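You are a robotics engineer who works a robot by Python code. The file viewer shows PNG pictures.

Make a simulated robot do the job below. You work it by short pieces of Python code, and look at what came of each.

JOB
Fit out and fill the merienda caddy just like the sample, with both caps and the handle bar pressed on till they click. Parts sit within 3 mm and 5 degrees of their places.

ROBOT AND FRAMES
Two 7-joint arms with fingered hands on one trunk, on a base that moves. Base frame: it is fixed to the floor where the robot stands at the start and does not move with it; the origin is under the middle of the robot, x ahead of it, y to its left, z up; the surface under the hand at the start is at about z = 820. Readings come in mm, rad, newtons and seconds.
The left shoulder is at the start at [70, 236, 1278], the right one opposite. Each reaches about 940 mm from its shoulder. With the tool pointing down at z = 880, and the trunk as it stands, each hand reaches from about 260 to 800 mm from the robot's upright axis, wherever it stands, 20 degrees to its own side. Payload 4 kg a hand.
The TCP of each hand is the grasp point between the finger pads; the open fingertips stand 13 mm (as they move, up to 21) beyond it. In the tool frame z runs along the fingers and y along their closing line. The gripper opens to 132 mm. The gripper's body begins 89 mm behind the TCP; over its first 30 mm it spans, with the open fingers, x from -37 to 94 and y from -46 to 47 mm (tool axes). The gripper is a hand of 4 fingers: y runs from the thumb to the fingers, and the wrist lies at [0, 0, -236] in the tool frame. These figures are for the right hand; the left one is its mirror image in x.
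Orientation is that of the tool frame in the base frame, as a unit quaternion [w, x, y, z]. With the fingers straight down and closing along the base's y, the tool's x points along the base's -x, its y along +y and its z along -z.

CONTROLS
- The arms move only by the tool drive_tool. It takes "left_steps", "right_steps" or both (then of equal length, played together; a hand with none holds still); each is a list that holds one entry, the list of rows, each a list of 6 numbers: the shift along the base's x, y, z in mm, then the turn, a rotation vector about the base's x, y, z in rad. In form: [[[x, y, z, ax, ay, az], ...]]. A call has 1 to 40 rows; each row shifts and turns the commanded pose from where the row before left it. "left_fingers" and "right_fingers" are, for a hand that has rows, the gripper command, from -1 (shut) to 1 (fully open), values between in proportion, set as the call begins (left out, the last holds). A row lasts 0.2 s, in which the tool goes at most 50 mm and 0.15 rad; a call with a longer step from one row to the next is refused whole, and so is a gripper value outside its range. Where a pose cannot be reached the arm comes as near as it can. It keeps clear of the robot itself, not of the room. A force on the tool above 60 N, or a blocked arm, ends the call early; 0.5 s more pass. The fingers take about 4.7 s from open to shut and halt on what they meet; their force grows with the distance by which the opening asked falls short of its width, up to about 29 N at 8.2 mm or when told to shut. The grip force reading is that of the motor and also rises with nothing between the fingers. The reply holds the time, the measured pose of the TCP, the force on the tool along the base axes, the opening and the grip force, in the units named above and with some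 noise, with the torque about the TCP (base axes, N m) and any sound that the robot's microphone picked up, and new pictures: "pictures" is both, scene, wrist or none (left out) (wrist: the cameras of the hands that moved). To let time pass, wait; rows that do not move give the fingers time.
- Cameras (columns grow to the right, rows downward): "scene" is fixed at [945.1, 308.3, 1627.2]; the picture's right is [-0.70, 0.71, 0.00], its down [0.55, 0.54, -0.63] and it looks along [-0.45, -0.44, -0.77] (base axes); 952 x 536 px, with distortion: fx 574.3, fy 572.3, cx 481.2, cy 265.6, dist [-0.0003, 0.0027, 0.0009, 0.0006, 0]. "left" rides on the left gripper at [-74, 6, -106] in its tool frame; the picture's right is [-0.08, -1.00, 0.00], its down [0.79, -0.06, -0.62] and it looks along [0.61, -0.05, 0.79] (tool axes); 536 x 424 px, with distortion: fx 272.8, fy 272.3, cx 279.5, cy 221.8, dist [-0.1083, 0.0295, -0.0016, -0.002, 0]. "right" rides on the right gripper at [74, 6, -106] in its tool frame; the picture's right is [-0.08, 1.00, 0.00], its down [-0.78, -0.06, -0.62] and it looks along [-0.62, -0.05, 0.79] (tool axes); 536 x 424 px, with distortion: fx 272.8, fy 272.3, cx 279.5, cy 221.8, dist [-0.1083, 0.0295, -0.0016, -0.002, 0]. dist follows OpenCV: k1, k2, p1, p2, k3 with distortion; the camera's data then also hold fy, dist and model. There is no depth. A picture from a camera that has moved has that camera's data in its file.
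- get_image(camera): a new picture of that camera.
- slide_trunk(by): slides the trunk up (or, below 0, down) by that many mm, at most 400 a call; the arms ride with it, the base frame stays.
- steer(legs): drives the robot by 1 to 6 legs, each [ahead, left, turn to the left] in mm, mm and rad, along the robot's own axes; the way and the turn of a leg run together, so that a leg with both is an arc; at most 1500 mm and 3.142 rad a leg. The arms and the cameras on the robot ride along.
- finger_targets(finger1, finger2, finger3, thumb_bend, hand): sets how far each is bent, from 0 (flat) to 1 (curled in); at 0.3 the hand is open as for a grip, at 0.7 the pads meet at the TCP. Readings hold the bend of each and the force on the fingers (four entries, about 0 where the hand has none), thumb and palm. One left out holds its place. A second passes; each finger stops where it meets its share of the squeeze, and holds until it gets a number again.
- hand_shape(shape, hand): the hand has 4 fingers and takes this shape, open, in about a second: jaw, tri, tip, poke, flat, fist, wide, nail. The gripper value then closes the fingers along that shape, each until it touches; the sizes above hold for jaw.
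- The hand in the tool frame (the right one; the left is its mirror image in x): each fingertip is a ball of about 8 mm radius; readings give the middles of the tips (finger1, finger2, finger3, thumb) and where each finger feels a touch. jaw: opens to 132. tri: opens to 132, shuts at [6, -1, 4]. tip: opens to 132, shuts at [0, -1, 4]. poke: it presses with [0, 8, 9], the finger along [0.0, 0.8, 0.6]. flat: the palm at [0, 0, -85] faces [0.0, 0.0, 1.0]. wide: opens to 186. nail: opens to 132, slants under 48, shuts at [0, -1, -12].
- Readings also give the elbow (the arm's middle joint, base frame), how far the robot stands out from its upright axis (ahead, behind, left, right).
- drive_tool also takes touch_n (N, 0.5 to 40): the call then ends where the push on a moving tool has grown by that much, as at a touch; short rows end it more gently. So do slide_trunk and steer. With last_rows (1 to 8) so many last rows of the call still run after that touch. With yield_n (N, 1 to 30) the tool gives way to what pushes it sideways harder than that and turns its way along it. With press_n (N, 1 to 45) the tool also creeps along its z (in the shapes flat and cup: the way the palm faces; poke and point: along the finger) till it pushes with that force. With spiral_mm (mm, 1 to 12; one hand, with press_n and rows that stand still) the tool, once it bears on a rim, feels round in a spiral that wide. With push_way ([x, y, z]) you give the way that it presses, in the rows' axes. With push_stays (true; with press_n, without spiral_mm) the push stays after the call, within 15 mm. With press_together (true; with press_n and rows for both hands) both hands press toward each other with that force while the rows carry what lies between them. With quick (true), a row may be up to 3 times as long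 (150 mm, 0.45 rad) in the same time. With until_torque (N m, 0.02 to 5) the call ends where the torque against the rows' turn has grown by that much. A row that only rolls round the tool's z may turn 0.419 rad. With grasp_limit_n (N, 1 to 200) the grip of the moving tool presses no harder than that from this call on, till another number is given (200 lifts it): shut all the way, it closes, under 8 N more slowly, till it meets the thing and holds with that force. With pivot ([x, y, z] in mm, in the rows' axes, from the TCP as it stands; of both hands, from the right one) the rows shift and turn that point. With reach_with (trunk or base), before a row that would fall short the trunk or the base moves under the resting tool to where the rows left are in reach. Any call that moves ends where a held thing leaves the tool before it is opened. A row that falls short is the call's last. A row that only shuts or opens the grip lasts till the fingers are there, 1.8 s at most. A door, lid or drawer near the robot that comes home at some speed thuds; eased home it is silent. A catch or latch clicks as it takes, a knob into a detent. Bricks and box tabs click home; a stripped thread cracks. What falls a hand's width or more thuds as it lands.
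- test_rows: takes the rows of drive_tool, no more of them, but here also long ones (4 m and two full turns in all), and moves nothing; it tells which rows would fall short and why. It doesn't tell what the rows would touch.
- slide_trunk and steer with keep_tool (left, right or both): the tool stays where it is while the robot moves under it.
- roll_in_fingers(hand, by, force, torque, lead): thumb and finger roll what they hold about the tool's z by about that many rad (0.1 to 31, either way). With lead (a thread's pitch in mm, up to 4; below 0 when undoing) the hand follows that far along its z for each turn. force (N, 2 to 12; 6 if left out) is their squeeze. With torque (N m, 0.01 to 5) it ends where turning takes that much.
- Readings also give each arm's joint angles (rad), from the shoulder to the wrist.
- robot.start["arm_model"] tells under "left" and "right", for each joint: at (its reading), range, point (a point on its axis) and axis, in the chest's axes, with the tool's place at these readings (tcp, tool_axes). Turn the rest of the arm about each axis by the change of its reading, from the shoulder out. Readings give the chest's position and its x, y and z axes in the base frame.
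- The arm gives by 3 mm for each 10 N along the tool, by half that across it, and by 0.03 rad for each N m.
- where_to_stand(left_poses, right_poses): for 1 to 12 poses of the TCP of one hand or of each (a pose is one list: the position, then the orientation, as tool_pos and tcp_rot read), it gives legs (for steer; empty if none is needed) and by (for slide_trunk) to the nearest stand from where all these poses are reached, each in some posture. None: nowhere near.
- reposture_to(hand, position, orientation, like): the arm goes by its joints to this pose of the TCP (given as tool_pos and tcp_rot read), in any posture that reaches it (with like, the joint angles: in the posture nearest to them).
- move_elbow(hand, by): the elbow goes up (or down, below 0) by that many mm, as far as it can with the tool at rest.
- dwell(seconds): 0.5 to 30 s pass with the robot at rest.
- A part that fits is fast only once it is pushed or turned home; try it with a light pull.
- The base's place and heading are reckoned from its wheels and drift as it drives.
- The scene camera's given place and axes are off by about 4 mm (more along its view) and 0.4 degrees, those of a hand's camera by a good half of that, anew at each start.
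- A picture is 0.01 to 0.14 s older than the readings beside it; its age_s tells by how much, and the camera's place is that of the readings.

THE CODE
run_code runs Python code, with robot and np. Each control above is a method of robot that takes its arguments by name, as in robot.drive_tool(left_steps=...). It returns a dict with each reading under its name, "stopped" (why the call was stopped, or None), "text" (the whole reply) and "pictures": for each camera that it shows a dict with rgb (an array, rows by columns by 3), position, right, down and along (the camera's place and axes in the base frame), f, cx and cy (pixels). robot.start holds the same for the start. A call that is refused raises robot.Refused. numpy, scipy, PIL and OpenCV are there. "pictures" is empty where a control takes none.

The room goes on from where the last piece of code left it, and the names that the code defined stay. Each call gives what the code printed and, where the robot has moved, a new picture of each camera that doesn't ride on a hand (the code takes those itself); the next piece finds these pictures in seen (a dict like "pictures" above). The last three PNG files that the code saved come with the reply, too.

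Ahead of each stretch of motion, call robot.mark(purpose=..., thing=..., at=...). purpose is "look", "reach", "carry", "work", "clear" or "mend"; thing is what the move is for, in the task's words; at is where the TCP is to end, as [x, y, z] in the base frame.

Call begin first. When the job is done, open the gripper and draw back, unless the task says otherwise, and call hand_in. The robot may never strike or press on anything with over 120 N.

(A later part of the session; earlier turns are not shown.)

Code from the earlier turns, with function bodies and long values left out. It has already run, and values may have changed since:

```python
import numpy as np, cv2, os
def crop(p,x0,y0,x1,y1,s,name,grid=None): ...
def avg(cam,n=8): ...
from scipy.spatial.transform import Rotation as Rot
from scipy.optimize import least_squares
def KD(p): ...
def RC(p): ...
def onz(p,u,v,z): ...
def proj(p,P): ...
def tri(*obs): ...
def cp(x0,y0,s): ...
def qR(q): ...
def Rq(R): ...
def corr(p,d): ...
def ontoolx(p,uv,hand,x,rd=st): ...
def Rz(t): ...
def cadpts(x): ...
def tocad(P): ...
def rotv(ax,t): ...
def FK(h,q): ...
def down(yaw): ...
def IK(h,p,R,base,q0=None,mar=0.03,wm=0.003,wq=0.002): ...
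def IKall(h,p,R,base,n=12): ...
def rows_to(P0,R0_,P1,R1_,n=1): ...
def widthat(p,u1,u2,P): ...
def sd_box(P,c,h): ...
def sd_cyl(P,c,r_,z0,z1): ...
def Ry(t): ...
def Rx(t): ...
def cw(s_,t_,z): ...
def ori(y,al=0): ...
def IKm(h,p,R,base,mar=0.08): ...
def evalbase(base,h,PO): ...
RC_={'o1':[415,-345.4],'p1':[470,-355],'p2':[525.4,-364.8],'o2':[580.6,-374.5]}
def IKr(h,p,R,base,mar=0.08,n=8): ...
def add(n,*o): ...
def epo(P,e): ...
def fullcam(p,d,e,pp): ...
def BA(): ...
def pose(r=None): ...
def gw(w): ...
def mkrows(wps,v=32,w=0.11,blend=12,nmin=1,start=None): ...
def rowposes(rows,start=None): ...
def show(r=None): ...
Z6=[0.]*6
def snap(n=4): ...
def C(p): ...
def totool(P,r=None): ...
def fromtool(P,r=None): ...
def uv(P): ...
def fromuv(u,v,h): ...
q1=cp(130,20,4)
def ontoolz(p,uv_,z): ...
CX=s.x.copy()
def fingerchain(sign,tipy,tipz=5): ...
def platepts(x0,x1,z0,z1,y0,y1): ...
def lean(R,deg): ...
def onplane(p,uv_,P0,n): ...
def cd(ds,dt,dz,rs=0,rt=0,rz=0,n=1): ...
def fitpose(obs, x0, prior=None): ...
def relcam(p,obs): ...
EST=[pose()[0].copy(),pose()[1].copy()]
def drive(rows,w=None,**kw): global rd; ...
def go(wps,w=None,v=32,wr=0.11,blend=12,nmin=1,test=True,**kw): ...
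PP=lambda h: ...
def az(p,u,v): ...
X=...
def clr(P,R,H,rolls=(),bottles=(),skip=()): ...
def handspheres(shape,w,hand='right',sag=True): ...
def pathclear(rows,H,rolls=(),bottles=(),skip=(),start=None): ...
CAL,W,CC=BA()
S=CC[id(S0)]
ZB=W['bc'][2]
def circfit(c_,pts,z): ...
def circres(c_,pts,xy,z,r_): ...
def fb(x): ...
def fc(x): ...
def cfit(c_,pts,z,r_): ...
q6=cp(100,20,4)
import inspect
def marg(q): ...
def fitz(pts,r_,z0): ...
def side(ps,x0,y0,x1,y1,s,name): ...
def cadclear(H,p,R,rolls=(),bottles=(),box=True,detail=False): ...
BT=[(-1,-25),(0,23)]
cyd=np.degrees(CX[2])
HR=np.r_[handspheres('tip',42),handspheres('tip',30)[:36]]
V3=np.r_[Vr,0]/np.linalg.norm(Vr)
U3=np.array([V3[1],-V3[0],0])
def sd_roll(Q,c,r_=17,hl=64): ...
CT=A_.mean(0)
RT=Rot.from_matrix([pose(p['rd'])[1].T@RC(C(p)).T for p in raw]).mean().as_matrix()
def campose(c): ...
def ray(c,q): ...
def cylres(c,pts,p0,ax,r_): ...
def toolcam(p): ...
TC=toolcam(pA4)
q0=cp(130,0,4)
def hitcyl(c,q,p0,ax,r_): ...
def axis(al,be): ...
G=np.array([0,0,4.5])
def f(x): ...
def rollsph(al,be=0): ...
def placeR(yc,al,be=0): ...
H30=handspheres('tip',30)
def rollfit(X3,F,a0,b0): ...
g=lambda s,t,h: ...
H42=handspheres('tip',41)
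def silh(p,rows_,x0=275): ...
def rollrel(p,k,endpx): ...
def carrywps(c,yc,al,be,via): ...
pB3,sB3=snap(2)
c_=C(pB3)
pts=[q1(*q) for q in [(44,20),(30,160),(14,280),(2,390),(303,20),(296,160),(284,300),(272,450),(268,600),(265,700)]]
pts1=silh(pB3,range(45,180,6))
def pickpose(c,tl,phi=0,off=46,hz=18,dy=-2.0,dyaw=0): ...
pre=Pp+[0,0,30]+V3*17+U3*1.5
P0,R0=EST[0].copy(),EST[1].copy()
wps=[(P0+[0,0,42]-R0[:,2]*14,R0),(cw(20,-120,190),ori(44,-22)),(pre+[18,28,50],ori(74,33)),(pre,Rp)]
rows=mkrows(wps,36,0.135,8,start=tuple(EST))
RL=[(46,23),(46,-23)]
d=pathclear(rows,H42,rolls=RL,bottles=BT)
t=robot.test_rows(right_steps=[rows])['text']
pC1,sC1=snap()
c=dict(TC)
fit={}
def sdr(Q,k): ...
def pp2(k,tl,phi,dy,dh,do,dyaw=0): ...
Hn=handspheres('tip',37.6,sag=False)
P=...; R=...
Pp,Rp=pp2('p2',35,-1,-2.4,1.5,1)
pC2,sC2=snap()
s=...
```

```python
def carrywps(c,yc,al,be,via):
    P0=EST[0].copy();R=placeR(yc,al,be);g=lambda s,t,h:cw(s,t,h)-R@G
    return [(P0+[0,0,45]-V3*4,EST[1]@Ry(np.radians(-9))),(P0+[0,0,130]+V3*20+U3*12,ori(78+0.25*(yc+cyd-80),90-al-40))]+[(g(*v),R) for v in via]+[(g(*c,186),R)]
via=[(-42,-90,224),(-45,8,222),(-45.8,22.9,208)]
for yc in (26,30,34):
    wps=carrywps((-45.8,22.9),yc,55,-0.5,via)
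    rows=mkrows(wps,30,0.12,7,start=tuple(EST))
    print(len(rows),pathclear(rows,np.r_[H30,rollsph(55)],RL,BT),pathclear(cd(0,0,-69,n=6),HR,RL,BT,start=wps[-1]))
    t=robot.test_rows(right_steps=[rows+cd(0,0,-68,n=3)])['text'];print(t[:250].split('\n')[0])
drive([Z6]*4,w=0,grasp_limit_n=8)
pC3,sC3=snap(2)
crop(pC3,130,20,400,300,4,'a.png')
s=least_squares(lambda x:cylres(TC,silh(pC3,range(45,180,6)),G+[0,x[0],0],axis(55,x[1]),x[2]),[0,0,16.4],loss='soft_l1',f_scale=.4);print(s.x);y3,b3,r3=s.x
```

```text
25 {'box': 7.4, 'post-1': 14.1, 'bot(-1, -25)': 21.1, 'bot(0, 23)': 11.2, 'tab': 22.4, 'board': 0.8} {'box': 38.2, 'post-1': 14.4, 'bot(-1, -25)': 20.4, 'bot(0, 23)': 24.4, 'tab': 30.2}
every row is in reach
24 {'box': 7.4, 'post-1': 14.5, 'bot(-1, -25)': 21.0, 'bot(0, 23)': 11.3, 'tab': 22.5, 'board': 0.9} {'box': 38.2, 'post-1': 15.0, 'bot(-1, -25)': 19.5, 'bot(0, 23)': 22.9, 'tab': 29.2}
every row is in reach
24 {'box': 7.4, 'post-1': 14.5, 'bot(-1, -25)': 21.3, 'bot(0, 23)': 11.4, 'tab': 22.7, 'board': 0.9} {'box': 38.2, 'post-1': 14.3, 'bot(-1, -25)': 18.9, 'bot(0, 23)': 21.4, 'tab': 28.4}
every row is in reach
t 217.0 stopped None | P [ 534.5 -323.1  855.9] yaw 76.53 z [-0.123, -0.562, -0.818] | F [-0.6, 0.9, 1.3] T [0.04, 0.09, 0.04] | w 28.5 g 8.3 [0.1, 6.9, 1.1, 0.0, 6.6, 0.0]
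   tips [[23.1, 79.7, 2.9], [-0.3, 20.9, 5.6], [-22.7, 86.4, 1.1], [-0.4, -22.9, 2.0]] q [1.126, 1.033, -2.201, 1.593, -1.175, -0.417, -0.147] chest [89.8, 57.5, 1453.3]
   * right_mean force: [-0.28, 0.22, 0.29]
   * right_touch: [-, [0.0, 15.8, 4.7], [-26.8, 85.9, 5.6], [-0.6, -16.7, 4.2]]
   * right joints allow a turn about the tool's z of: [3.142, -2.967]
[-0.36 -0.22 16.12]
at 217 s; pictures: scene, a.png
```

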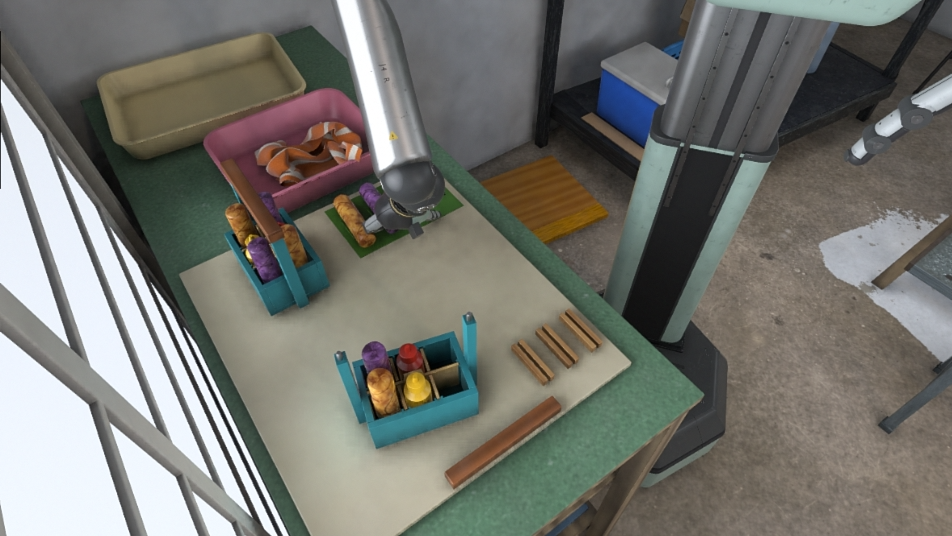

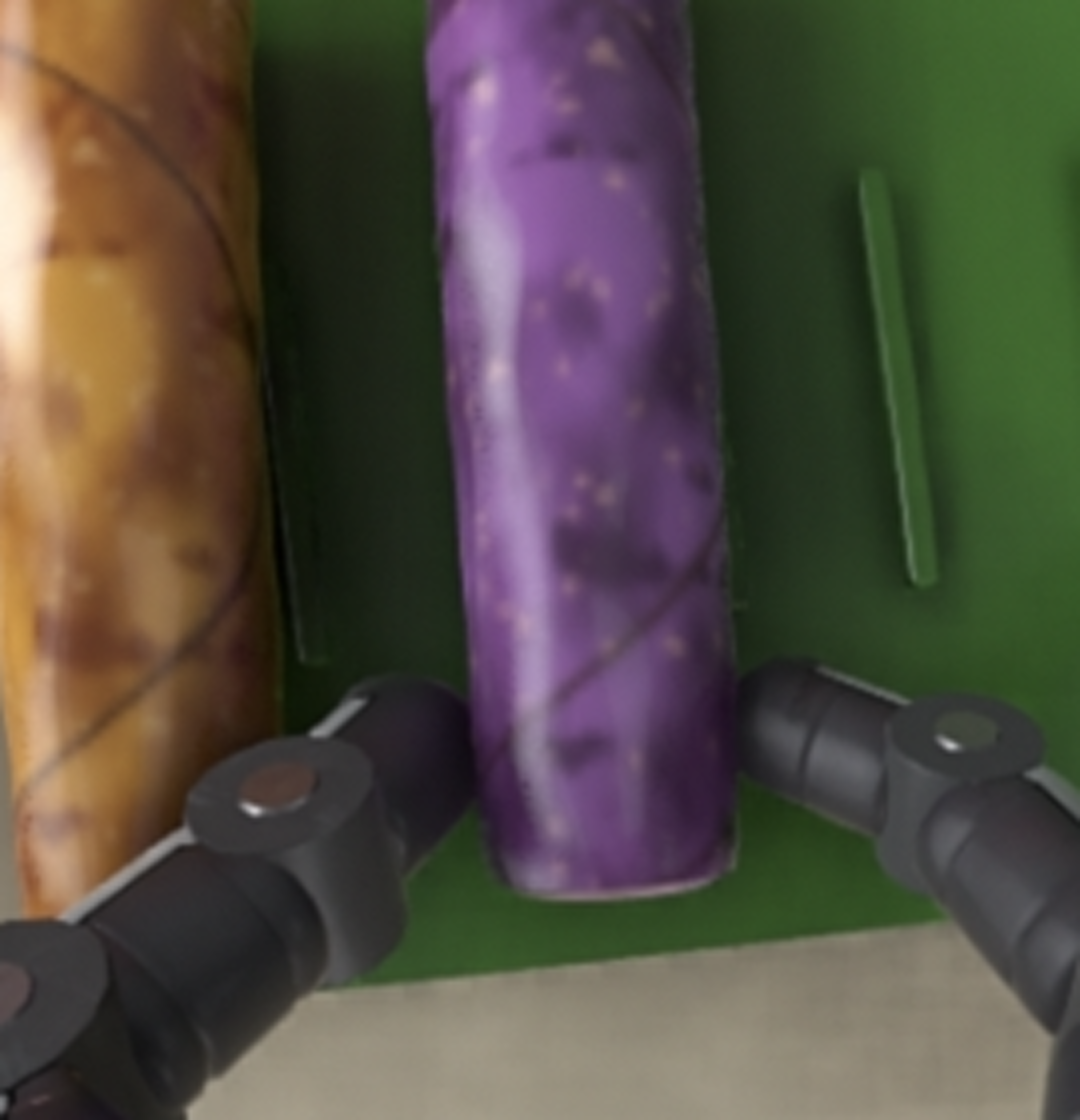

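```python
F3=[(601,52),(615,180),(605,494),(672,457),(673,646),(568,104),(563,367)]
X3=np.array([hitcyl(TC,q1(*q),G+[0,y3,0],axis(55,b3),r3) for q in F3])-G
robot.mark(purpose='carry',thing='purple roll',at=[float(x) for x in cw(-46,23,121)])
wps=carrywps((-46.3,22.9),30,55,b3,via)
go(wps,v=30,wr=0.12,blend=7)
pC5,sC5=snap()
crop(pC5,130,0,400,280,4,'a.png');crop(sC5,345,260,515,440,6,'b.png')
```

```text
t 222.3 stopped None | P [ 699.3   11.4 1021.8] yaw 3.90 z [0.815, 0.056, -0.576] | F [0.4, -0.1, -1.6] T [0.03, -0.02, -0.03] | w 28.5 g 8.4 [0.0, 6.9, 0.0, 0.0, 6.7, 0.0]
   tips [[23.1, 79.7, 2.9], [-0.3, 20.9, 5.6], [-23.2, 84.0, 1.7], [-0.4, -22.9, 2.0]] q [0.775, 0.974, -1.822, 2.046, 1.171, -1.26, -0.656] chest [89.1, 57.4, 1454.7]
   * right_touch: [-, [0.5, 15.8, 5.3], -, [-0.9, -16.5, 4.4]]
   * right joints allow a turn about the tool's z of: [4.712, -5.236]
at 222 s; pictures: scene, a.png, b.png
```

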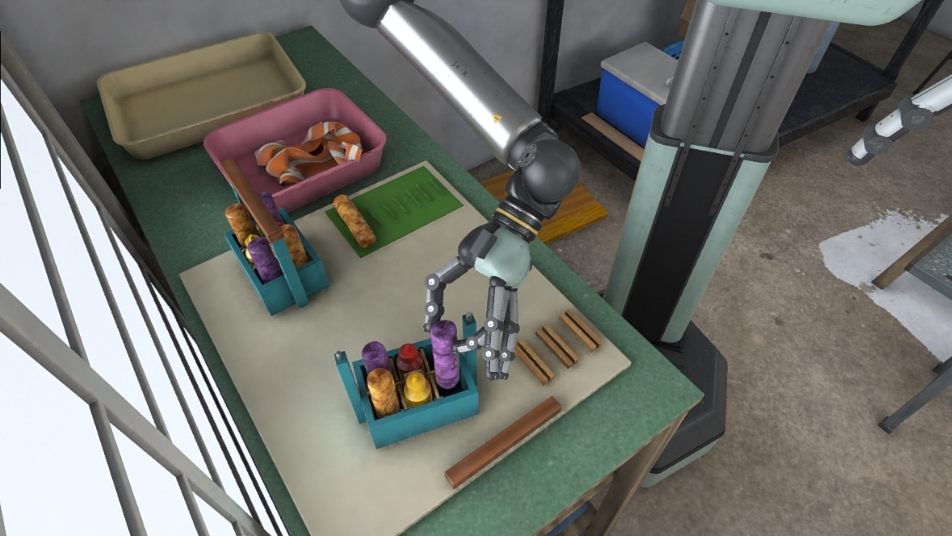

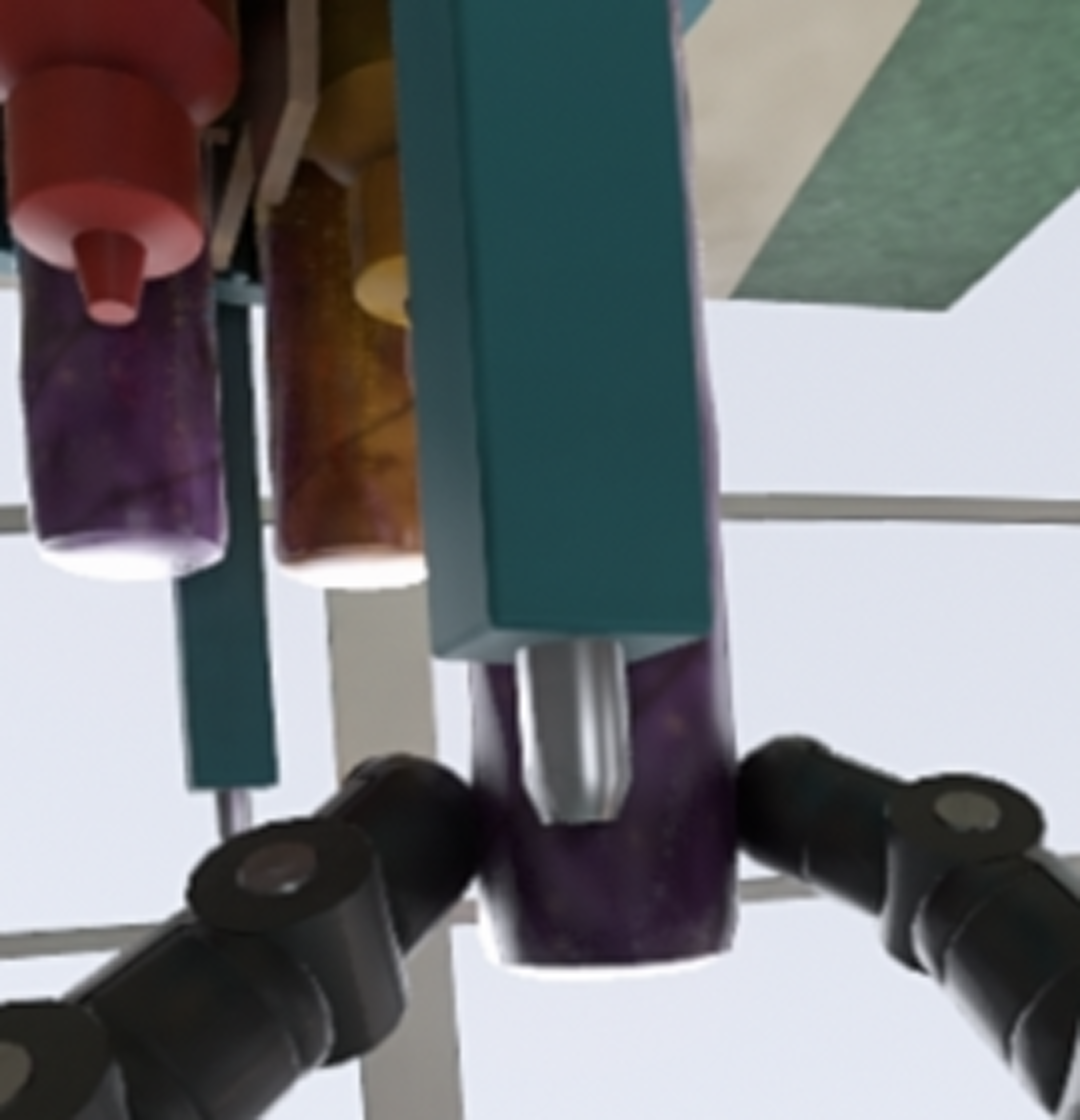

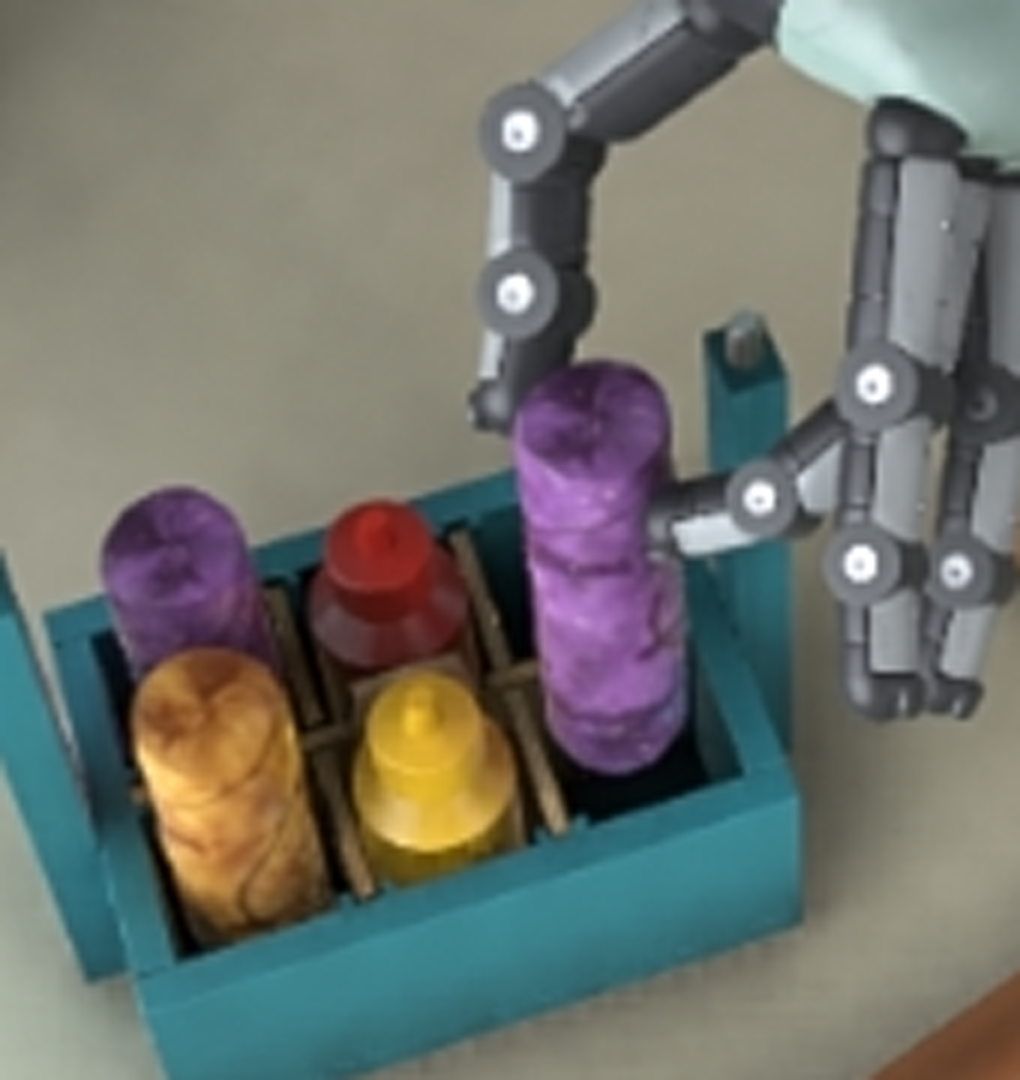

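```python
sv=cp(345,260,6)
print('scene foot',cfit(S,[sv(*q) for q in [(546,720),(562,750),(590,769),(625,774),(660,757),(685,722)]],ZB+79,15.5))
print('top',cfit(S,[sv(*q) for q in [(513,432),(535,387),(595,359),(648,377),(672,420),(645,468),(585,490),(532,472)]],ZB+204,15.3))
c_=relcam(pC5,[(cw(-0.9,-25.3,112),q0(111,311))]);Pc,Rc=campose(c_)
print('grip',tocad(Pc+Rc@G),'foot',tocad(Pc+Rc@(G+107*axis(55,b3))),'EST',tocad(EST[0]+EST[1]@G))
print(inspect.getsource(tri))
for nm,a,b in (('-s-t',q0(491,624),sv(760,310)),('+s-t',q0(434,656),sv(704,333)),('-s+t',q0(711,634),sv(787,376)),('pegtop',q0(579,823),sv(744,326))):
    r_=tri([(c_,*a),(S,*b)]) if 'for p,u,v' in inspect.getsource(tri) else tri([(c_,a),(S,b)])
    X=r_[0] if isinstance(r_,tuple) else r_;print(nm,tocad(X),r_[1] if isinstance(r_,tuple) else '')
print('peg in tool at the end',(X-(Pc-[0,0,70]))@Rc)
print(robot.test_rows(right_steps=[cd(0,0,-72,n=6)])['text'][:200])
```

```text
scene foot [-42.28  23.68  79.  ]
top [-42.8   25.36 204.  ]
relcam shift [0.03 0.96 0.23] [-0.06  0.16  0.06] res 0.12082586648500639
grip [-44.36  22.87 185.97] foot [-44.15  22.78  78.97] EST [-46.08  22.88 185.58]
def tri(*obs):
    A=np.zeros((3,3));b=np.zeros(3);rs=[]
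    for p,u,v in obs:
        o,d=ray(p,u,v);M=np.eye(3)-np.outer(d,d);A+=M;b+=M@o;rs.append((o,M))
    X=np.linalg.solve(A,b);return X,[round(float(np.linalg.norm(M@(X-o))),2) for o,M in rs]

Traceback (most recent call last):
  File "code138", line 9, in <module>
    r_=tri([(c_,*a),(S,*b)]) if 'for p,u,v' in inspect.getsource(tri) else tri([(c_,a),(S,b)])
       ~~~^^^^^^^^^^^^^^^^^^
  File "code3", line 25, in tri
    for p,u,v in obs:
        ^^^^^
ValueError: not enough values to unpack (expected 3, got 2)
at 222 s; pictures: none, as the robot has not moved
```

```python
for nm,a,b in (('-s-t',q0(491,624),sv(760,310)),('+s-t',q0(434,656),sv(704,333)),('-s+t',q0(711,634),sv(787,376)),('pegtop',q0(579,823),sv(744,326))):
    X,e=tri((c_,*a),(S,*b));print(nm,tocad(X),e)
print('peg in tool at the end',(X-(Pc-[0,0,70]))@Rc)
print(robot.test_rows(right_steps=[cd(0,0,-72,n=6)])['text'][:200])
print('yellow',cfit(S,[sv(*q) for q in [(354,785),(370,825),(420,850),(475,838),(510,805),(517,772)]],ZB+75.8,18.5))
print('purple',cfit(S,[sv(*q) for q in [(101,560),(122,512),(180,486),(228,505),(248,545)]],ZB+137,15.5))
```

```text
-s-t [-90.78  -9.63 172.9 ] [0.03, 0.03]
+s-t [-77.32  -8.73 172.56] [0.31, 0.31]
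-s+t [-90.38   8.48 172.96] [0.14, 0.14]
pegtop [-83.04   0.76 186.18] [0.9, 0.9]
peg in tool at the end [-32.05   0.28 -72.23]
every row is in reach
right fingertips at the last pose, as now bent (base frame): [[682.0, 91.0, 931.0], [701.0, 34.0, 948.0], [707.0, 96.0, 969.0], [703.0, -11.0, 949.0]]
yellow [ 1.05 23.1  75.8 ]
purple [ 43.2 -18.  137. ]
at 222 s; pictures: scene
```

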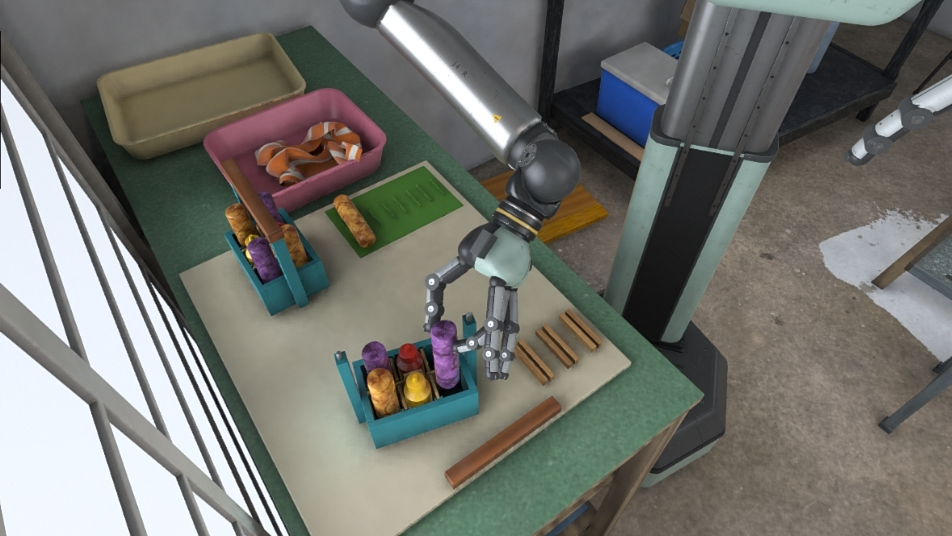

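```python
rows=cd(-2.9,-0.3,-3)+cd(0,0,-57,n=11)+cd(0,0,-15,n=6)
drive(rows,touch_n=2.5)
print(tocad(pose()[0]+pose()[1]@G))
pC7,sC7=snap()
crop(pC7,100,0,370,280,4,'a.png');crop(sC7,345,260,515,440,6,'b.png');crop(pC5,115,30,255,160,8,'c.png')
```

```text
t 226.5 stopped stopped in row 18 (right hand): the force on the tool changed by as much as was asked; the commanded pose now lies on the row's line, as far along as the tool got | P [696.1  13.5 954.3] yaw 3.90 z [0.817, 0.056, -0.574] | F [-0.1, 0.1, 0.9] T [-0.05, 0.01, -0.02] | w 28.6 g 8.2 [0.1, 7.2, 0.0, 0.0, 7.2, 0.0]
   tips [[23.1, 79.7, 2.9], [-0.3, 20.9, 5.6], [-23.2, 84.0, 1.7], [-0.4, -22.9, 2.0]] q [0.66, 0.895, -1.785, 1.857, 1.058, -1.157, -0.497] chest [89.3, 57.3, 1454.7]
   * right_touch: [-, [0.1, 16.4, 5.0], -, [-0.5, -16.1, 4.3]]
   * right joints allow a turn about the tool's z of: [4.712, -4.363]
   * stopped in row 18 (right hand): the force on the tool changed by as much as was asked; the commanded pose now lies on the row's line, as far along as the tool got
[-49.37  23.32 117.09]
at 227 s; pictures: scene, a.png, b.png, c.png
```

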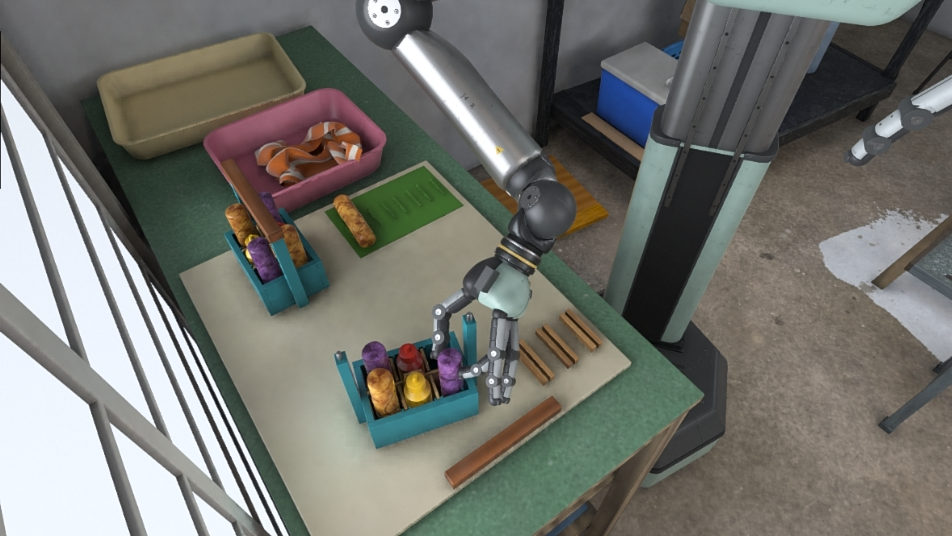

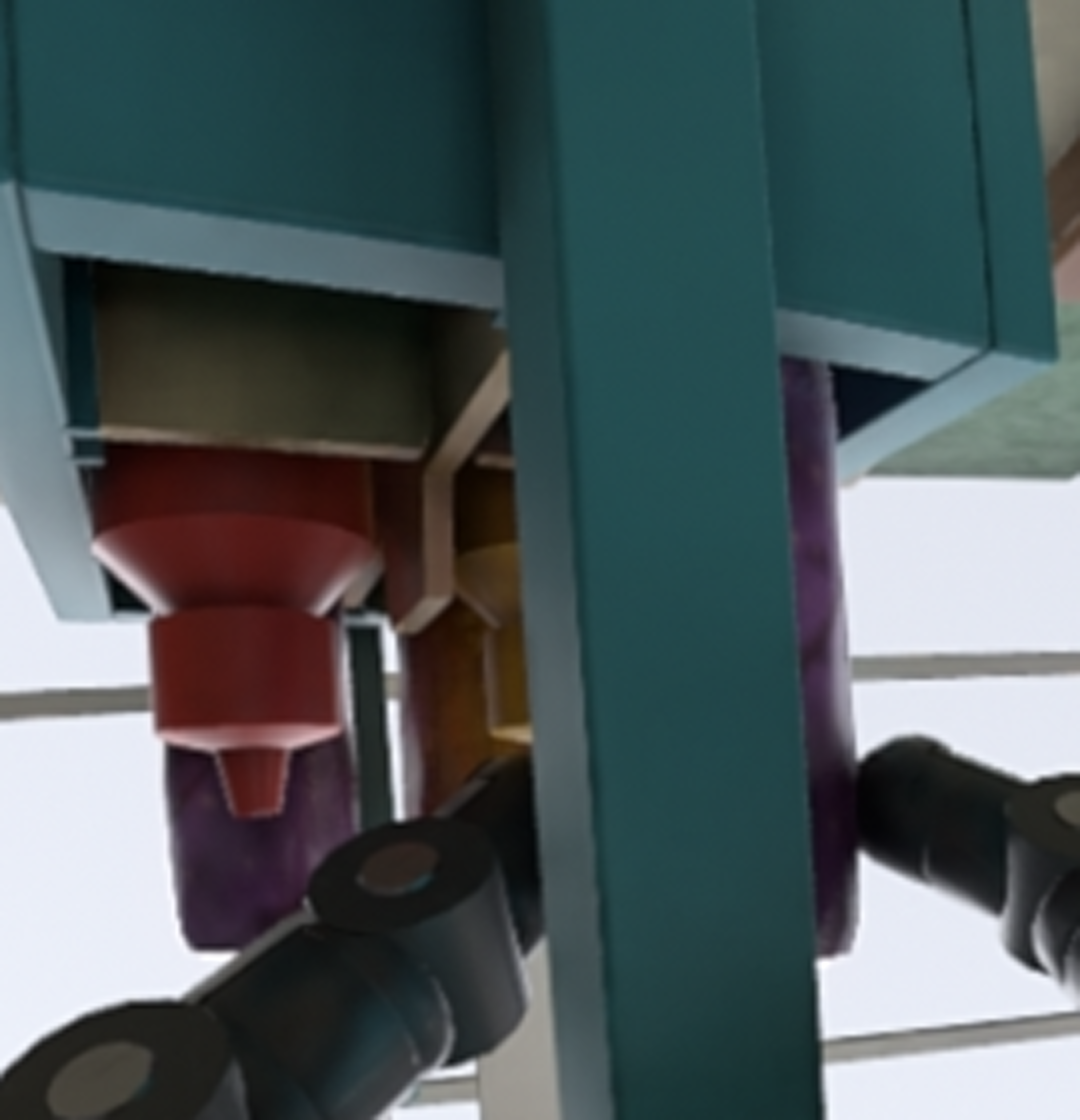

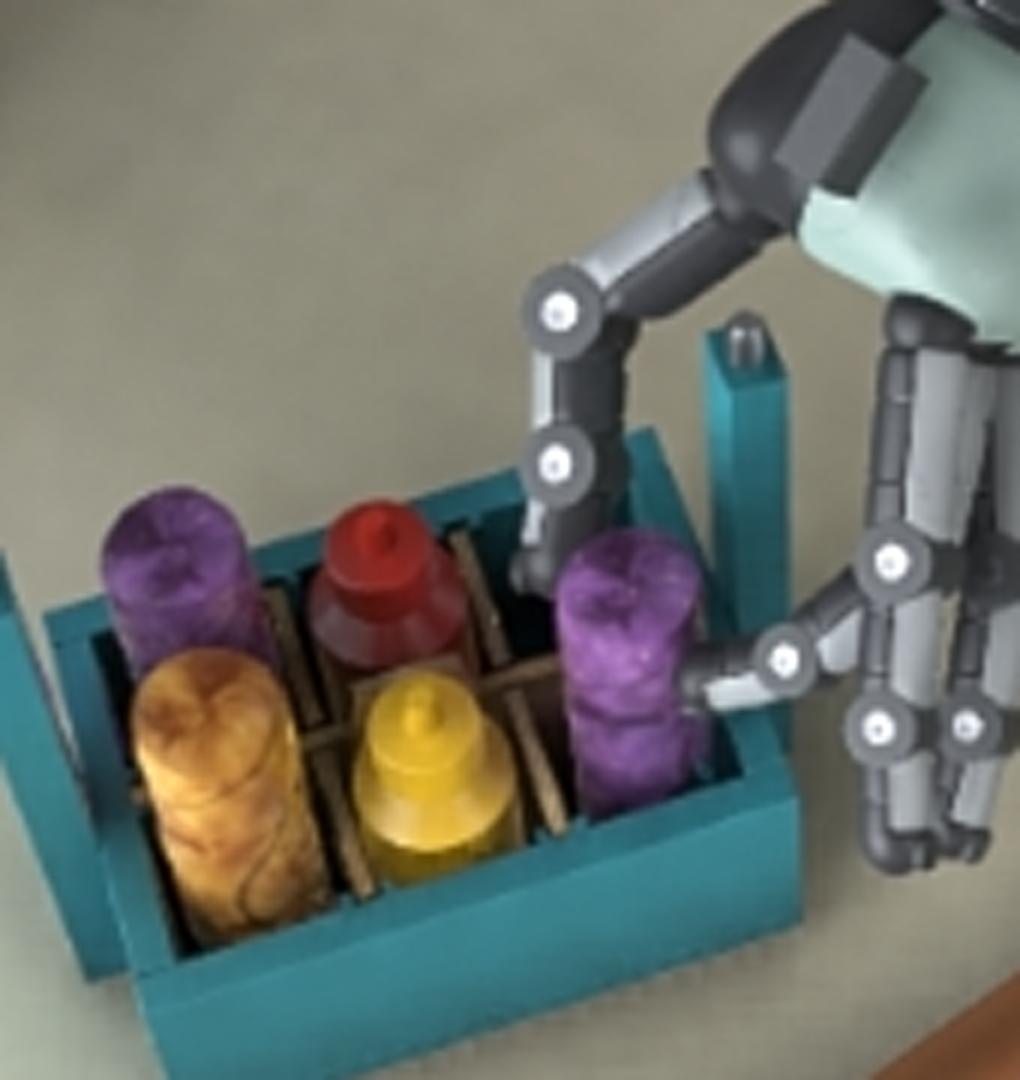

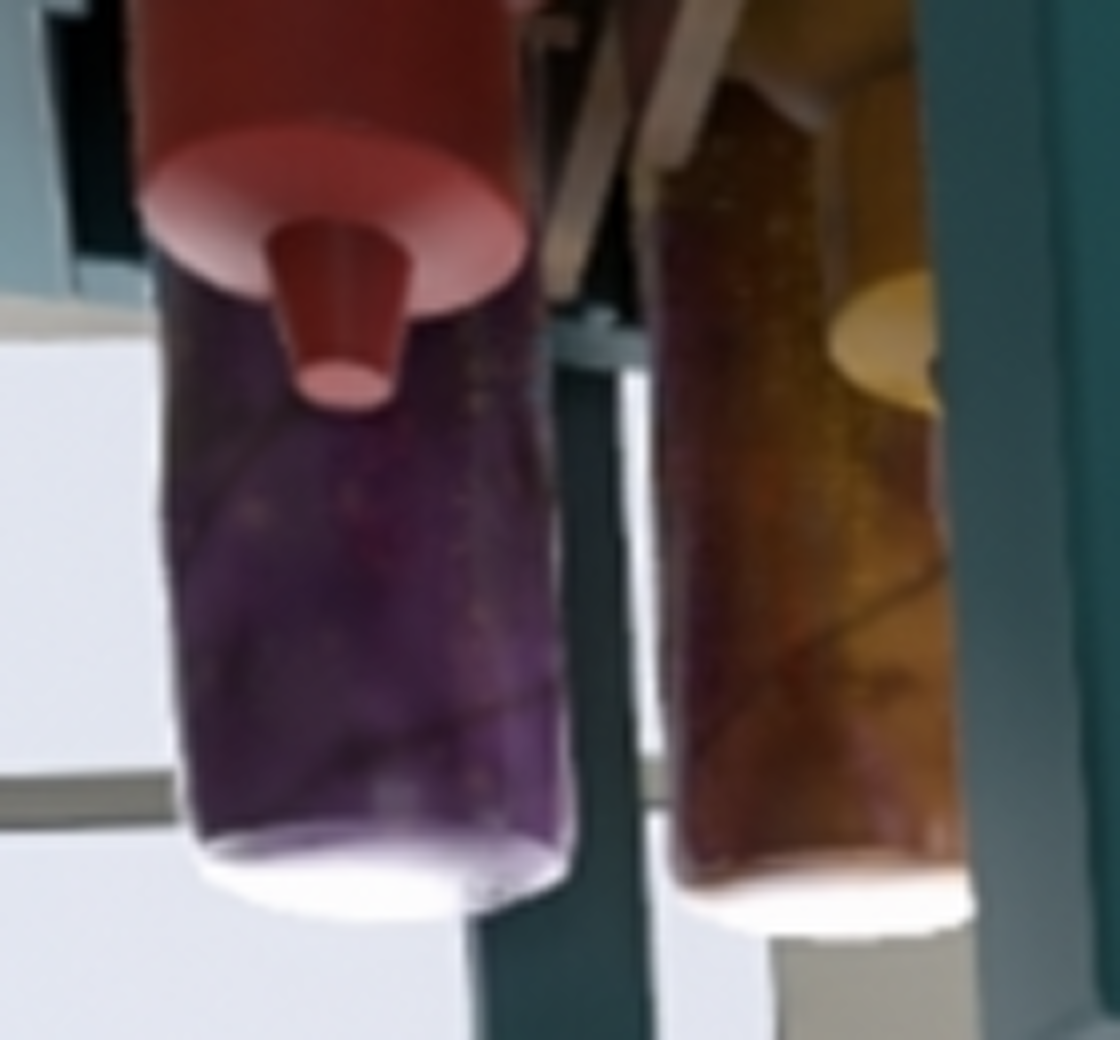

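```python
qq=cp(100,0,4);c8=cp(115,30,8)
c7=relcam(pC7,[(W['ci--'],qq(33,248)),(W['c-+'],qq(1057,362)),(W['ci-+'],qq(935,382)),(W['c+-'],qq(57,620)),(W['ci+-'],qq(111,611))])
c5=relcam(pC5,[(W['ci+-'],c8(74,260)),(cw(-90.6,-8.7,172.8),q0(491,624)),(cw(-90.6,8.7,172.8),q0(711,634)),(cw(76.6,-8.7,172.8),q0(190,787)),(cw(76.6,8.7,172.8),q0(279,783))])
EZ=np.array([0,0,1.])
def vfit(obs,x0,r_=16.2):
    s=least_squares(lambda x:np.concatenate([cylres(c,p,cw(*x,100),EZ,r_) for c,p in obs]),x0);return np.round(s.x,1),np.round(np.abs(s.fun).max(),1)
sp1=[sv(*q) for q in [(104,590),(122,640),(253,555),(270,612)]]
print('p1',vfit([(c5,[c8(*q) for q in [(156,350),(160,500),(176,760),(552,400),(562,540),(574,780)]]),(S,sp1)],[46,-23]),vfit([(c7,[qq(*q) for q in [(165,760),(168,830),(176,920),(352,760),(356,820)]]),(S,sp1)],[46,-23]))
so1=[sv(*q) for q in [(138,755),(160,830),(188,920),(298,730),(312,800),(330,880)]]
print('o1',vfit([(c5,[c8(*q) for q in [(646,380),(656,560),(666,740)]]),(c7,[qq(*q) for q in [(397,650),(402,740)]]),(S,so1)],[46,23]))
sp2=[sv(*q) for q in [(557,630),(565,720),(577,790),(705,610),(710,740)]]
print('p2',vfit([(c7,[qq(*q) for q in [(833,380),(842,520),(852,680),(860,900)]]),(S,sp2)],[-46,23]))
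print('red',vfit([(c7,[qq(*q) for q in [(151,630),(155,725),(338,630),(342,722)]]),(S,[sv(*q) for q in [(325,560),(436,548)]])],[0,-23],12.5))
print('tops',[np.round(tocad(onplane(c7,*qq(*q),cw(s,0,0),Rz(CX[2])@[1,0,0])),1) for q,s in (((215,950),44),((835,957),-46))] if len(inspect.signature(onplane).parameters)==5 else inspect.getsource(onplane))
Pc,Rc=campose(c7);print(tocad(Pc+Rc@G))
```

```text
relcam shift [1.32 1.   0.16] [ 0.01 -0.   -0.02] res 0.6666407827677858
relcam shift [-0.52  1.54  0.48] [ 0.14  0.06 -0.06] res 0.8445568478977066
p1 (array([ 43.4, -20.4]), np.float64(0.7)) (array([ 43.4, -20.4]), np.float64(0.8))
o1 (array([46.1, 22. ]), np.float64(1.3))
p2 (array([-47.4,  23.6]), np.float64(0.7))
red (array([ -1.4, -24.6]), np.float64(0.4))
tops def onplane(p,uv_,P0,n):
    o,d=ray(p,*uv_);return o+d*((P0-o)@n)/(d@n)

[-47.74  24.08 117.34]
at 227 s; pictures: none, as the robot has not moved
```

```python
RL=[(46,22),(43.4,-20.4),(-47.4,23.6)];BT=[(-1.2,-25),(1,23)]
for tl in (-35,-38,-40,-45):
    print(tl,[(y,round(cadclear(HR,np.array([-46,-23,118.])-ori(y,tl)@G,ori(y,tl),RL,BT),1)) for y in range(105,136,5)])
Pp,Rp=pickpose(RC_['o2'],51,7,dy=0,hz=18,off=45,dyaw=-2)
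pre=Pp+[0,0,30]+V3*17+U3*1
P0,R0=EST[0].copy(),EST[1].copy()
wps=[(P0+[0,0,70],R0),(P0+[0,0,108],R0@Ry(np.radians(12))),(cw(-35,-120,215),ori(35,-5)),(pre+[12,28,50],ori(72,42)),(pre,Rp)]
rows=mkrows(wps,34,0.13,8,start=tuple(EST))
d=pathclear(rows,H42,rolls=RL,bottles=BT);print(len(rows),d)
t=robot.test_rows(right_steps=[rows+[[*(Pp-pre),0,0,0]]])['text'];print(t[:300])
```

```text
-35 [(105, np.float64(5.6)), (110, np.float64(7.2)), (115, np.float64(9.2)), (120, np.float64(9.8)), (125, np.float64(10.2)), (130, np.float64(10.2)), (135, np.float64(7.5))]
-38 [(105, np.float64(5.4)), (110, np.float64(7.0)), (115, np.float64(8.7)), (120, np.float64(8.0)), (125, np.float64(8.2)), (130, np.float64(9.2)), (135, np.float64(7.6))]
-40 [(105, np.float64(5.3)), (110, np.float64(6.9)), (115, np.float64(7.7)), (120, np.float64(6.8)), (125, np.float64(6.8)), (130, np.float64(7.6)), (135, np.float64(7.6))]
-45 [(105, np.float64(5.0)), (110, np.float64(6.3)), (115, np.float64(5.3)), (120, np.float64(3.8)), (125, np.float64(3.3)), (130, np.float64(3.8)), (135, np.float64(5.3))]
22 {'post-1': 19.9, 'roll(-47.4, 23.6)': 2.6, 'bot(-1.2, -25)': 26.0, 'bot(1, 23)': 29.6, 'tab': 36.3, 'sample': 34.0, 'board': 32.9}
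right hand would fall short: row 11, 12, 13, 14, 15, 16, 17, 18, 19 (row 11: joint 6 at its end (1 is at the shoulder); short by 13.0 mm and 0.07 rad; another posture of the arm reaches the last pose; with reach_with the robot looks for a place from which the rows are in reach)
right fingertips at t
at 227 s; pictures: scene
```

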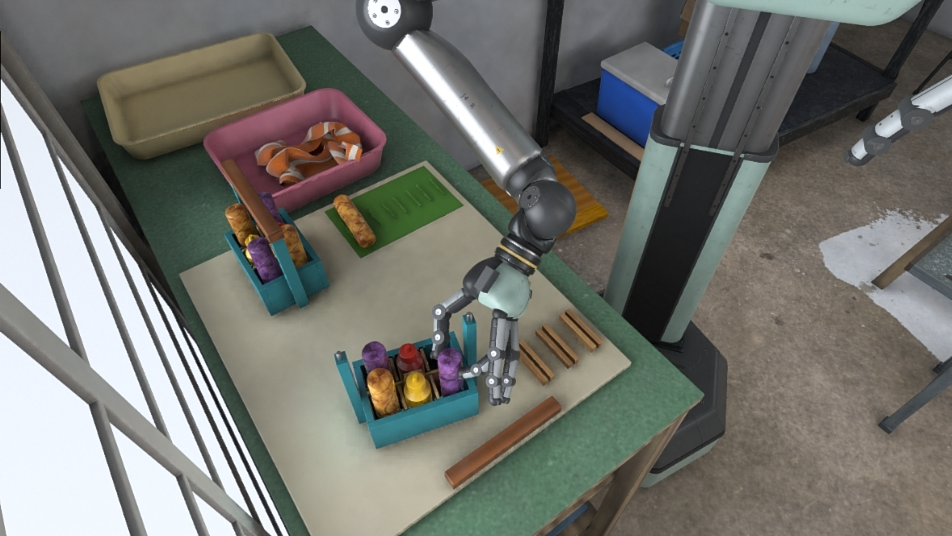

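```python
cands=[[(P0+[0,0,70],R0),(P0+[0,0,106],R0),(cw(-38,-90,222),ori(12,-52)),(pre+[12,25,100],ori(58,-5)),(pre+[3,8,30],ori(76,42)),(pre,Rp)],
[(P0+[0,0,70],R0),(P0+[0,0,106],R0),(cw(-35,-90,222),ori(25,-48)),(pre+[18,45,95],ori(62,0)),(pre,Rp)],
[(P0+[0,0,70],R0),(P0+[0,0,106],R0),(cw(-35,-110,220),ori(40,-40)),(pre+[12,28,60],ori(72,25)),(pre,Rp)]]
for wps in cands:
    rows=mkrows(wps,34,0.13,8,start=tuple(EST))
    d=pathclear(rows,H42,rolls=RL,bottles=BT);print(len(rows),d)
    t=robot.test_rows(right_steps=[rows+[[*(Pp-pre),0,0,0]]])['text'];print(t[:200].split('\n')[0])
```

```text
26 {'post-1': 13.8, 'roll(-47.4, 23.6)': 2.6, 'bot(-1.2, -25)': 25.9, 'bot(1, 23)': 29.5, 'tab': 36.2, 'sample': 34.0, 'board': 32.9}
every row is in reach
24 {'post-1': 18.6, 'roll(-47.4, 23.6)': 2.6, 'bot(-1.2, -25)': 26.0, 'bot(1, 23)': 29.5, 'tab': 36.3, 'sample': 34.0, 'board': 32.9}
every row is in reach
24 {'post-1': 19.8, 'roll(-47.4, 23.6)': 2.6, 'bot(-1.2, -25)': 25.9, 'bot(1, 23)': 29.5, 'tab': 36.3, 'sample': 34.0, 'board': 32.9}
every row is in reach
at 227 s; pictures: scene
```

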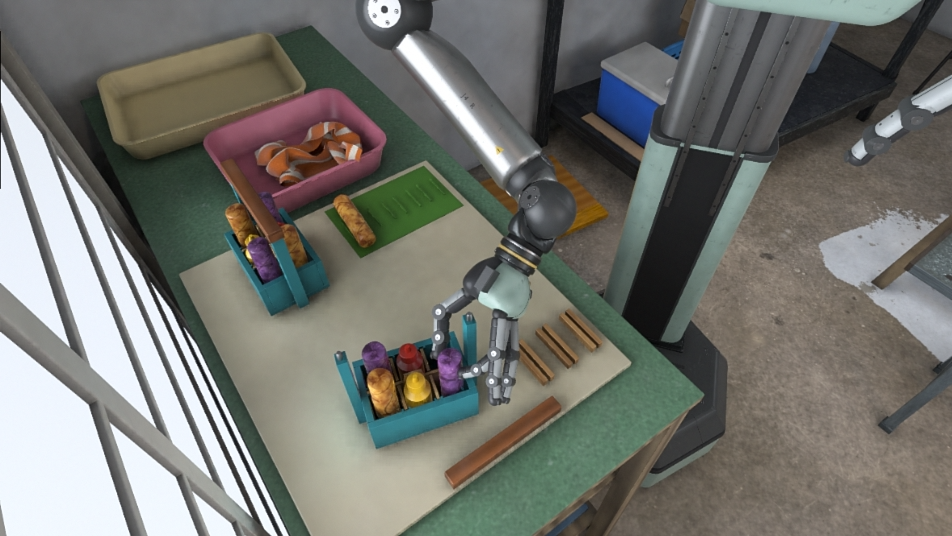

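```python
robot.mark(purpose='clear',thing='purple roll',at=[float(x) for x in P0])
drive([Z6],w=45)
pC8,sC8=snap()
robot.mark(purpose='reach',thing='orange roll',at=[float(x) for x in Pp])
go(cands[2],v=34,wr=0.13,blend=8)
pD1,sD1=snap()
crop(pD1,100,20,370,300,4,'a.png');side([sC7,sC8,sD1],420,335,480,405,8,'c.png')
```

```text
t 228.2 stopped None | P [695.   12.2 952.5] yaw 3.79 z [0.818, 0.055, -0.573] | F [0.2, 0.9, 0.4] T [-0.03, -0.04, -0.05] | w 45.0 g 0.1 [0.0, 0.0, 0.1, 0.0, 0.0, 0.1]
   tips [[22.6, 101.9, -12.6], [0.6, 31.0, 5.2], [-23.5, 97.1, -8.2], [0.2, -31.4, 3.3]] q [0.66, 0.895, -1.785, 1.857, 1.058, -1.157, -0.496] chest [88.8, 57.3, 1454.7]
   * right_mean force: [0.3, 0.09, 0.29]
   * right joints allow a turn about the tool's z of: [4.712, -4.363]
t 233.7 stopped None | P [ 591.2 -312.9  884.1] yaw 77.95 z [-0.241, -0.744, -0.623] | F [0.5, 0.3, 0.0] T [-0.01, 0.04, 0.01] | w 45.0 g 0.0 [0.0, 0.1, 0.0, 0.0, 0.0, 0.0]
   tips [[22.6, 101.9, -12.6], [0.6, 31.0, 5.2], [-22.5, 103.0, -12.7], [0.2, -31.4, 3.3]] q [1.122, 0.721, -2.213, 1.145, -1.463, -0.166, -0.323] chest [89.6, 57.3, 1454.9]
   * right joints allow a turn about the tool's z of: [3.316, -2.793]
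at 234 s; pictures: scene, a.png, c.png
```

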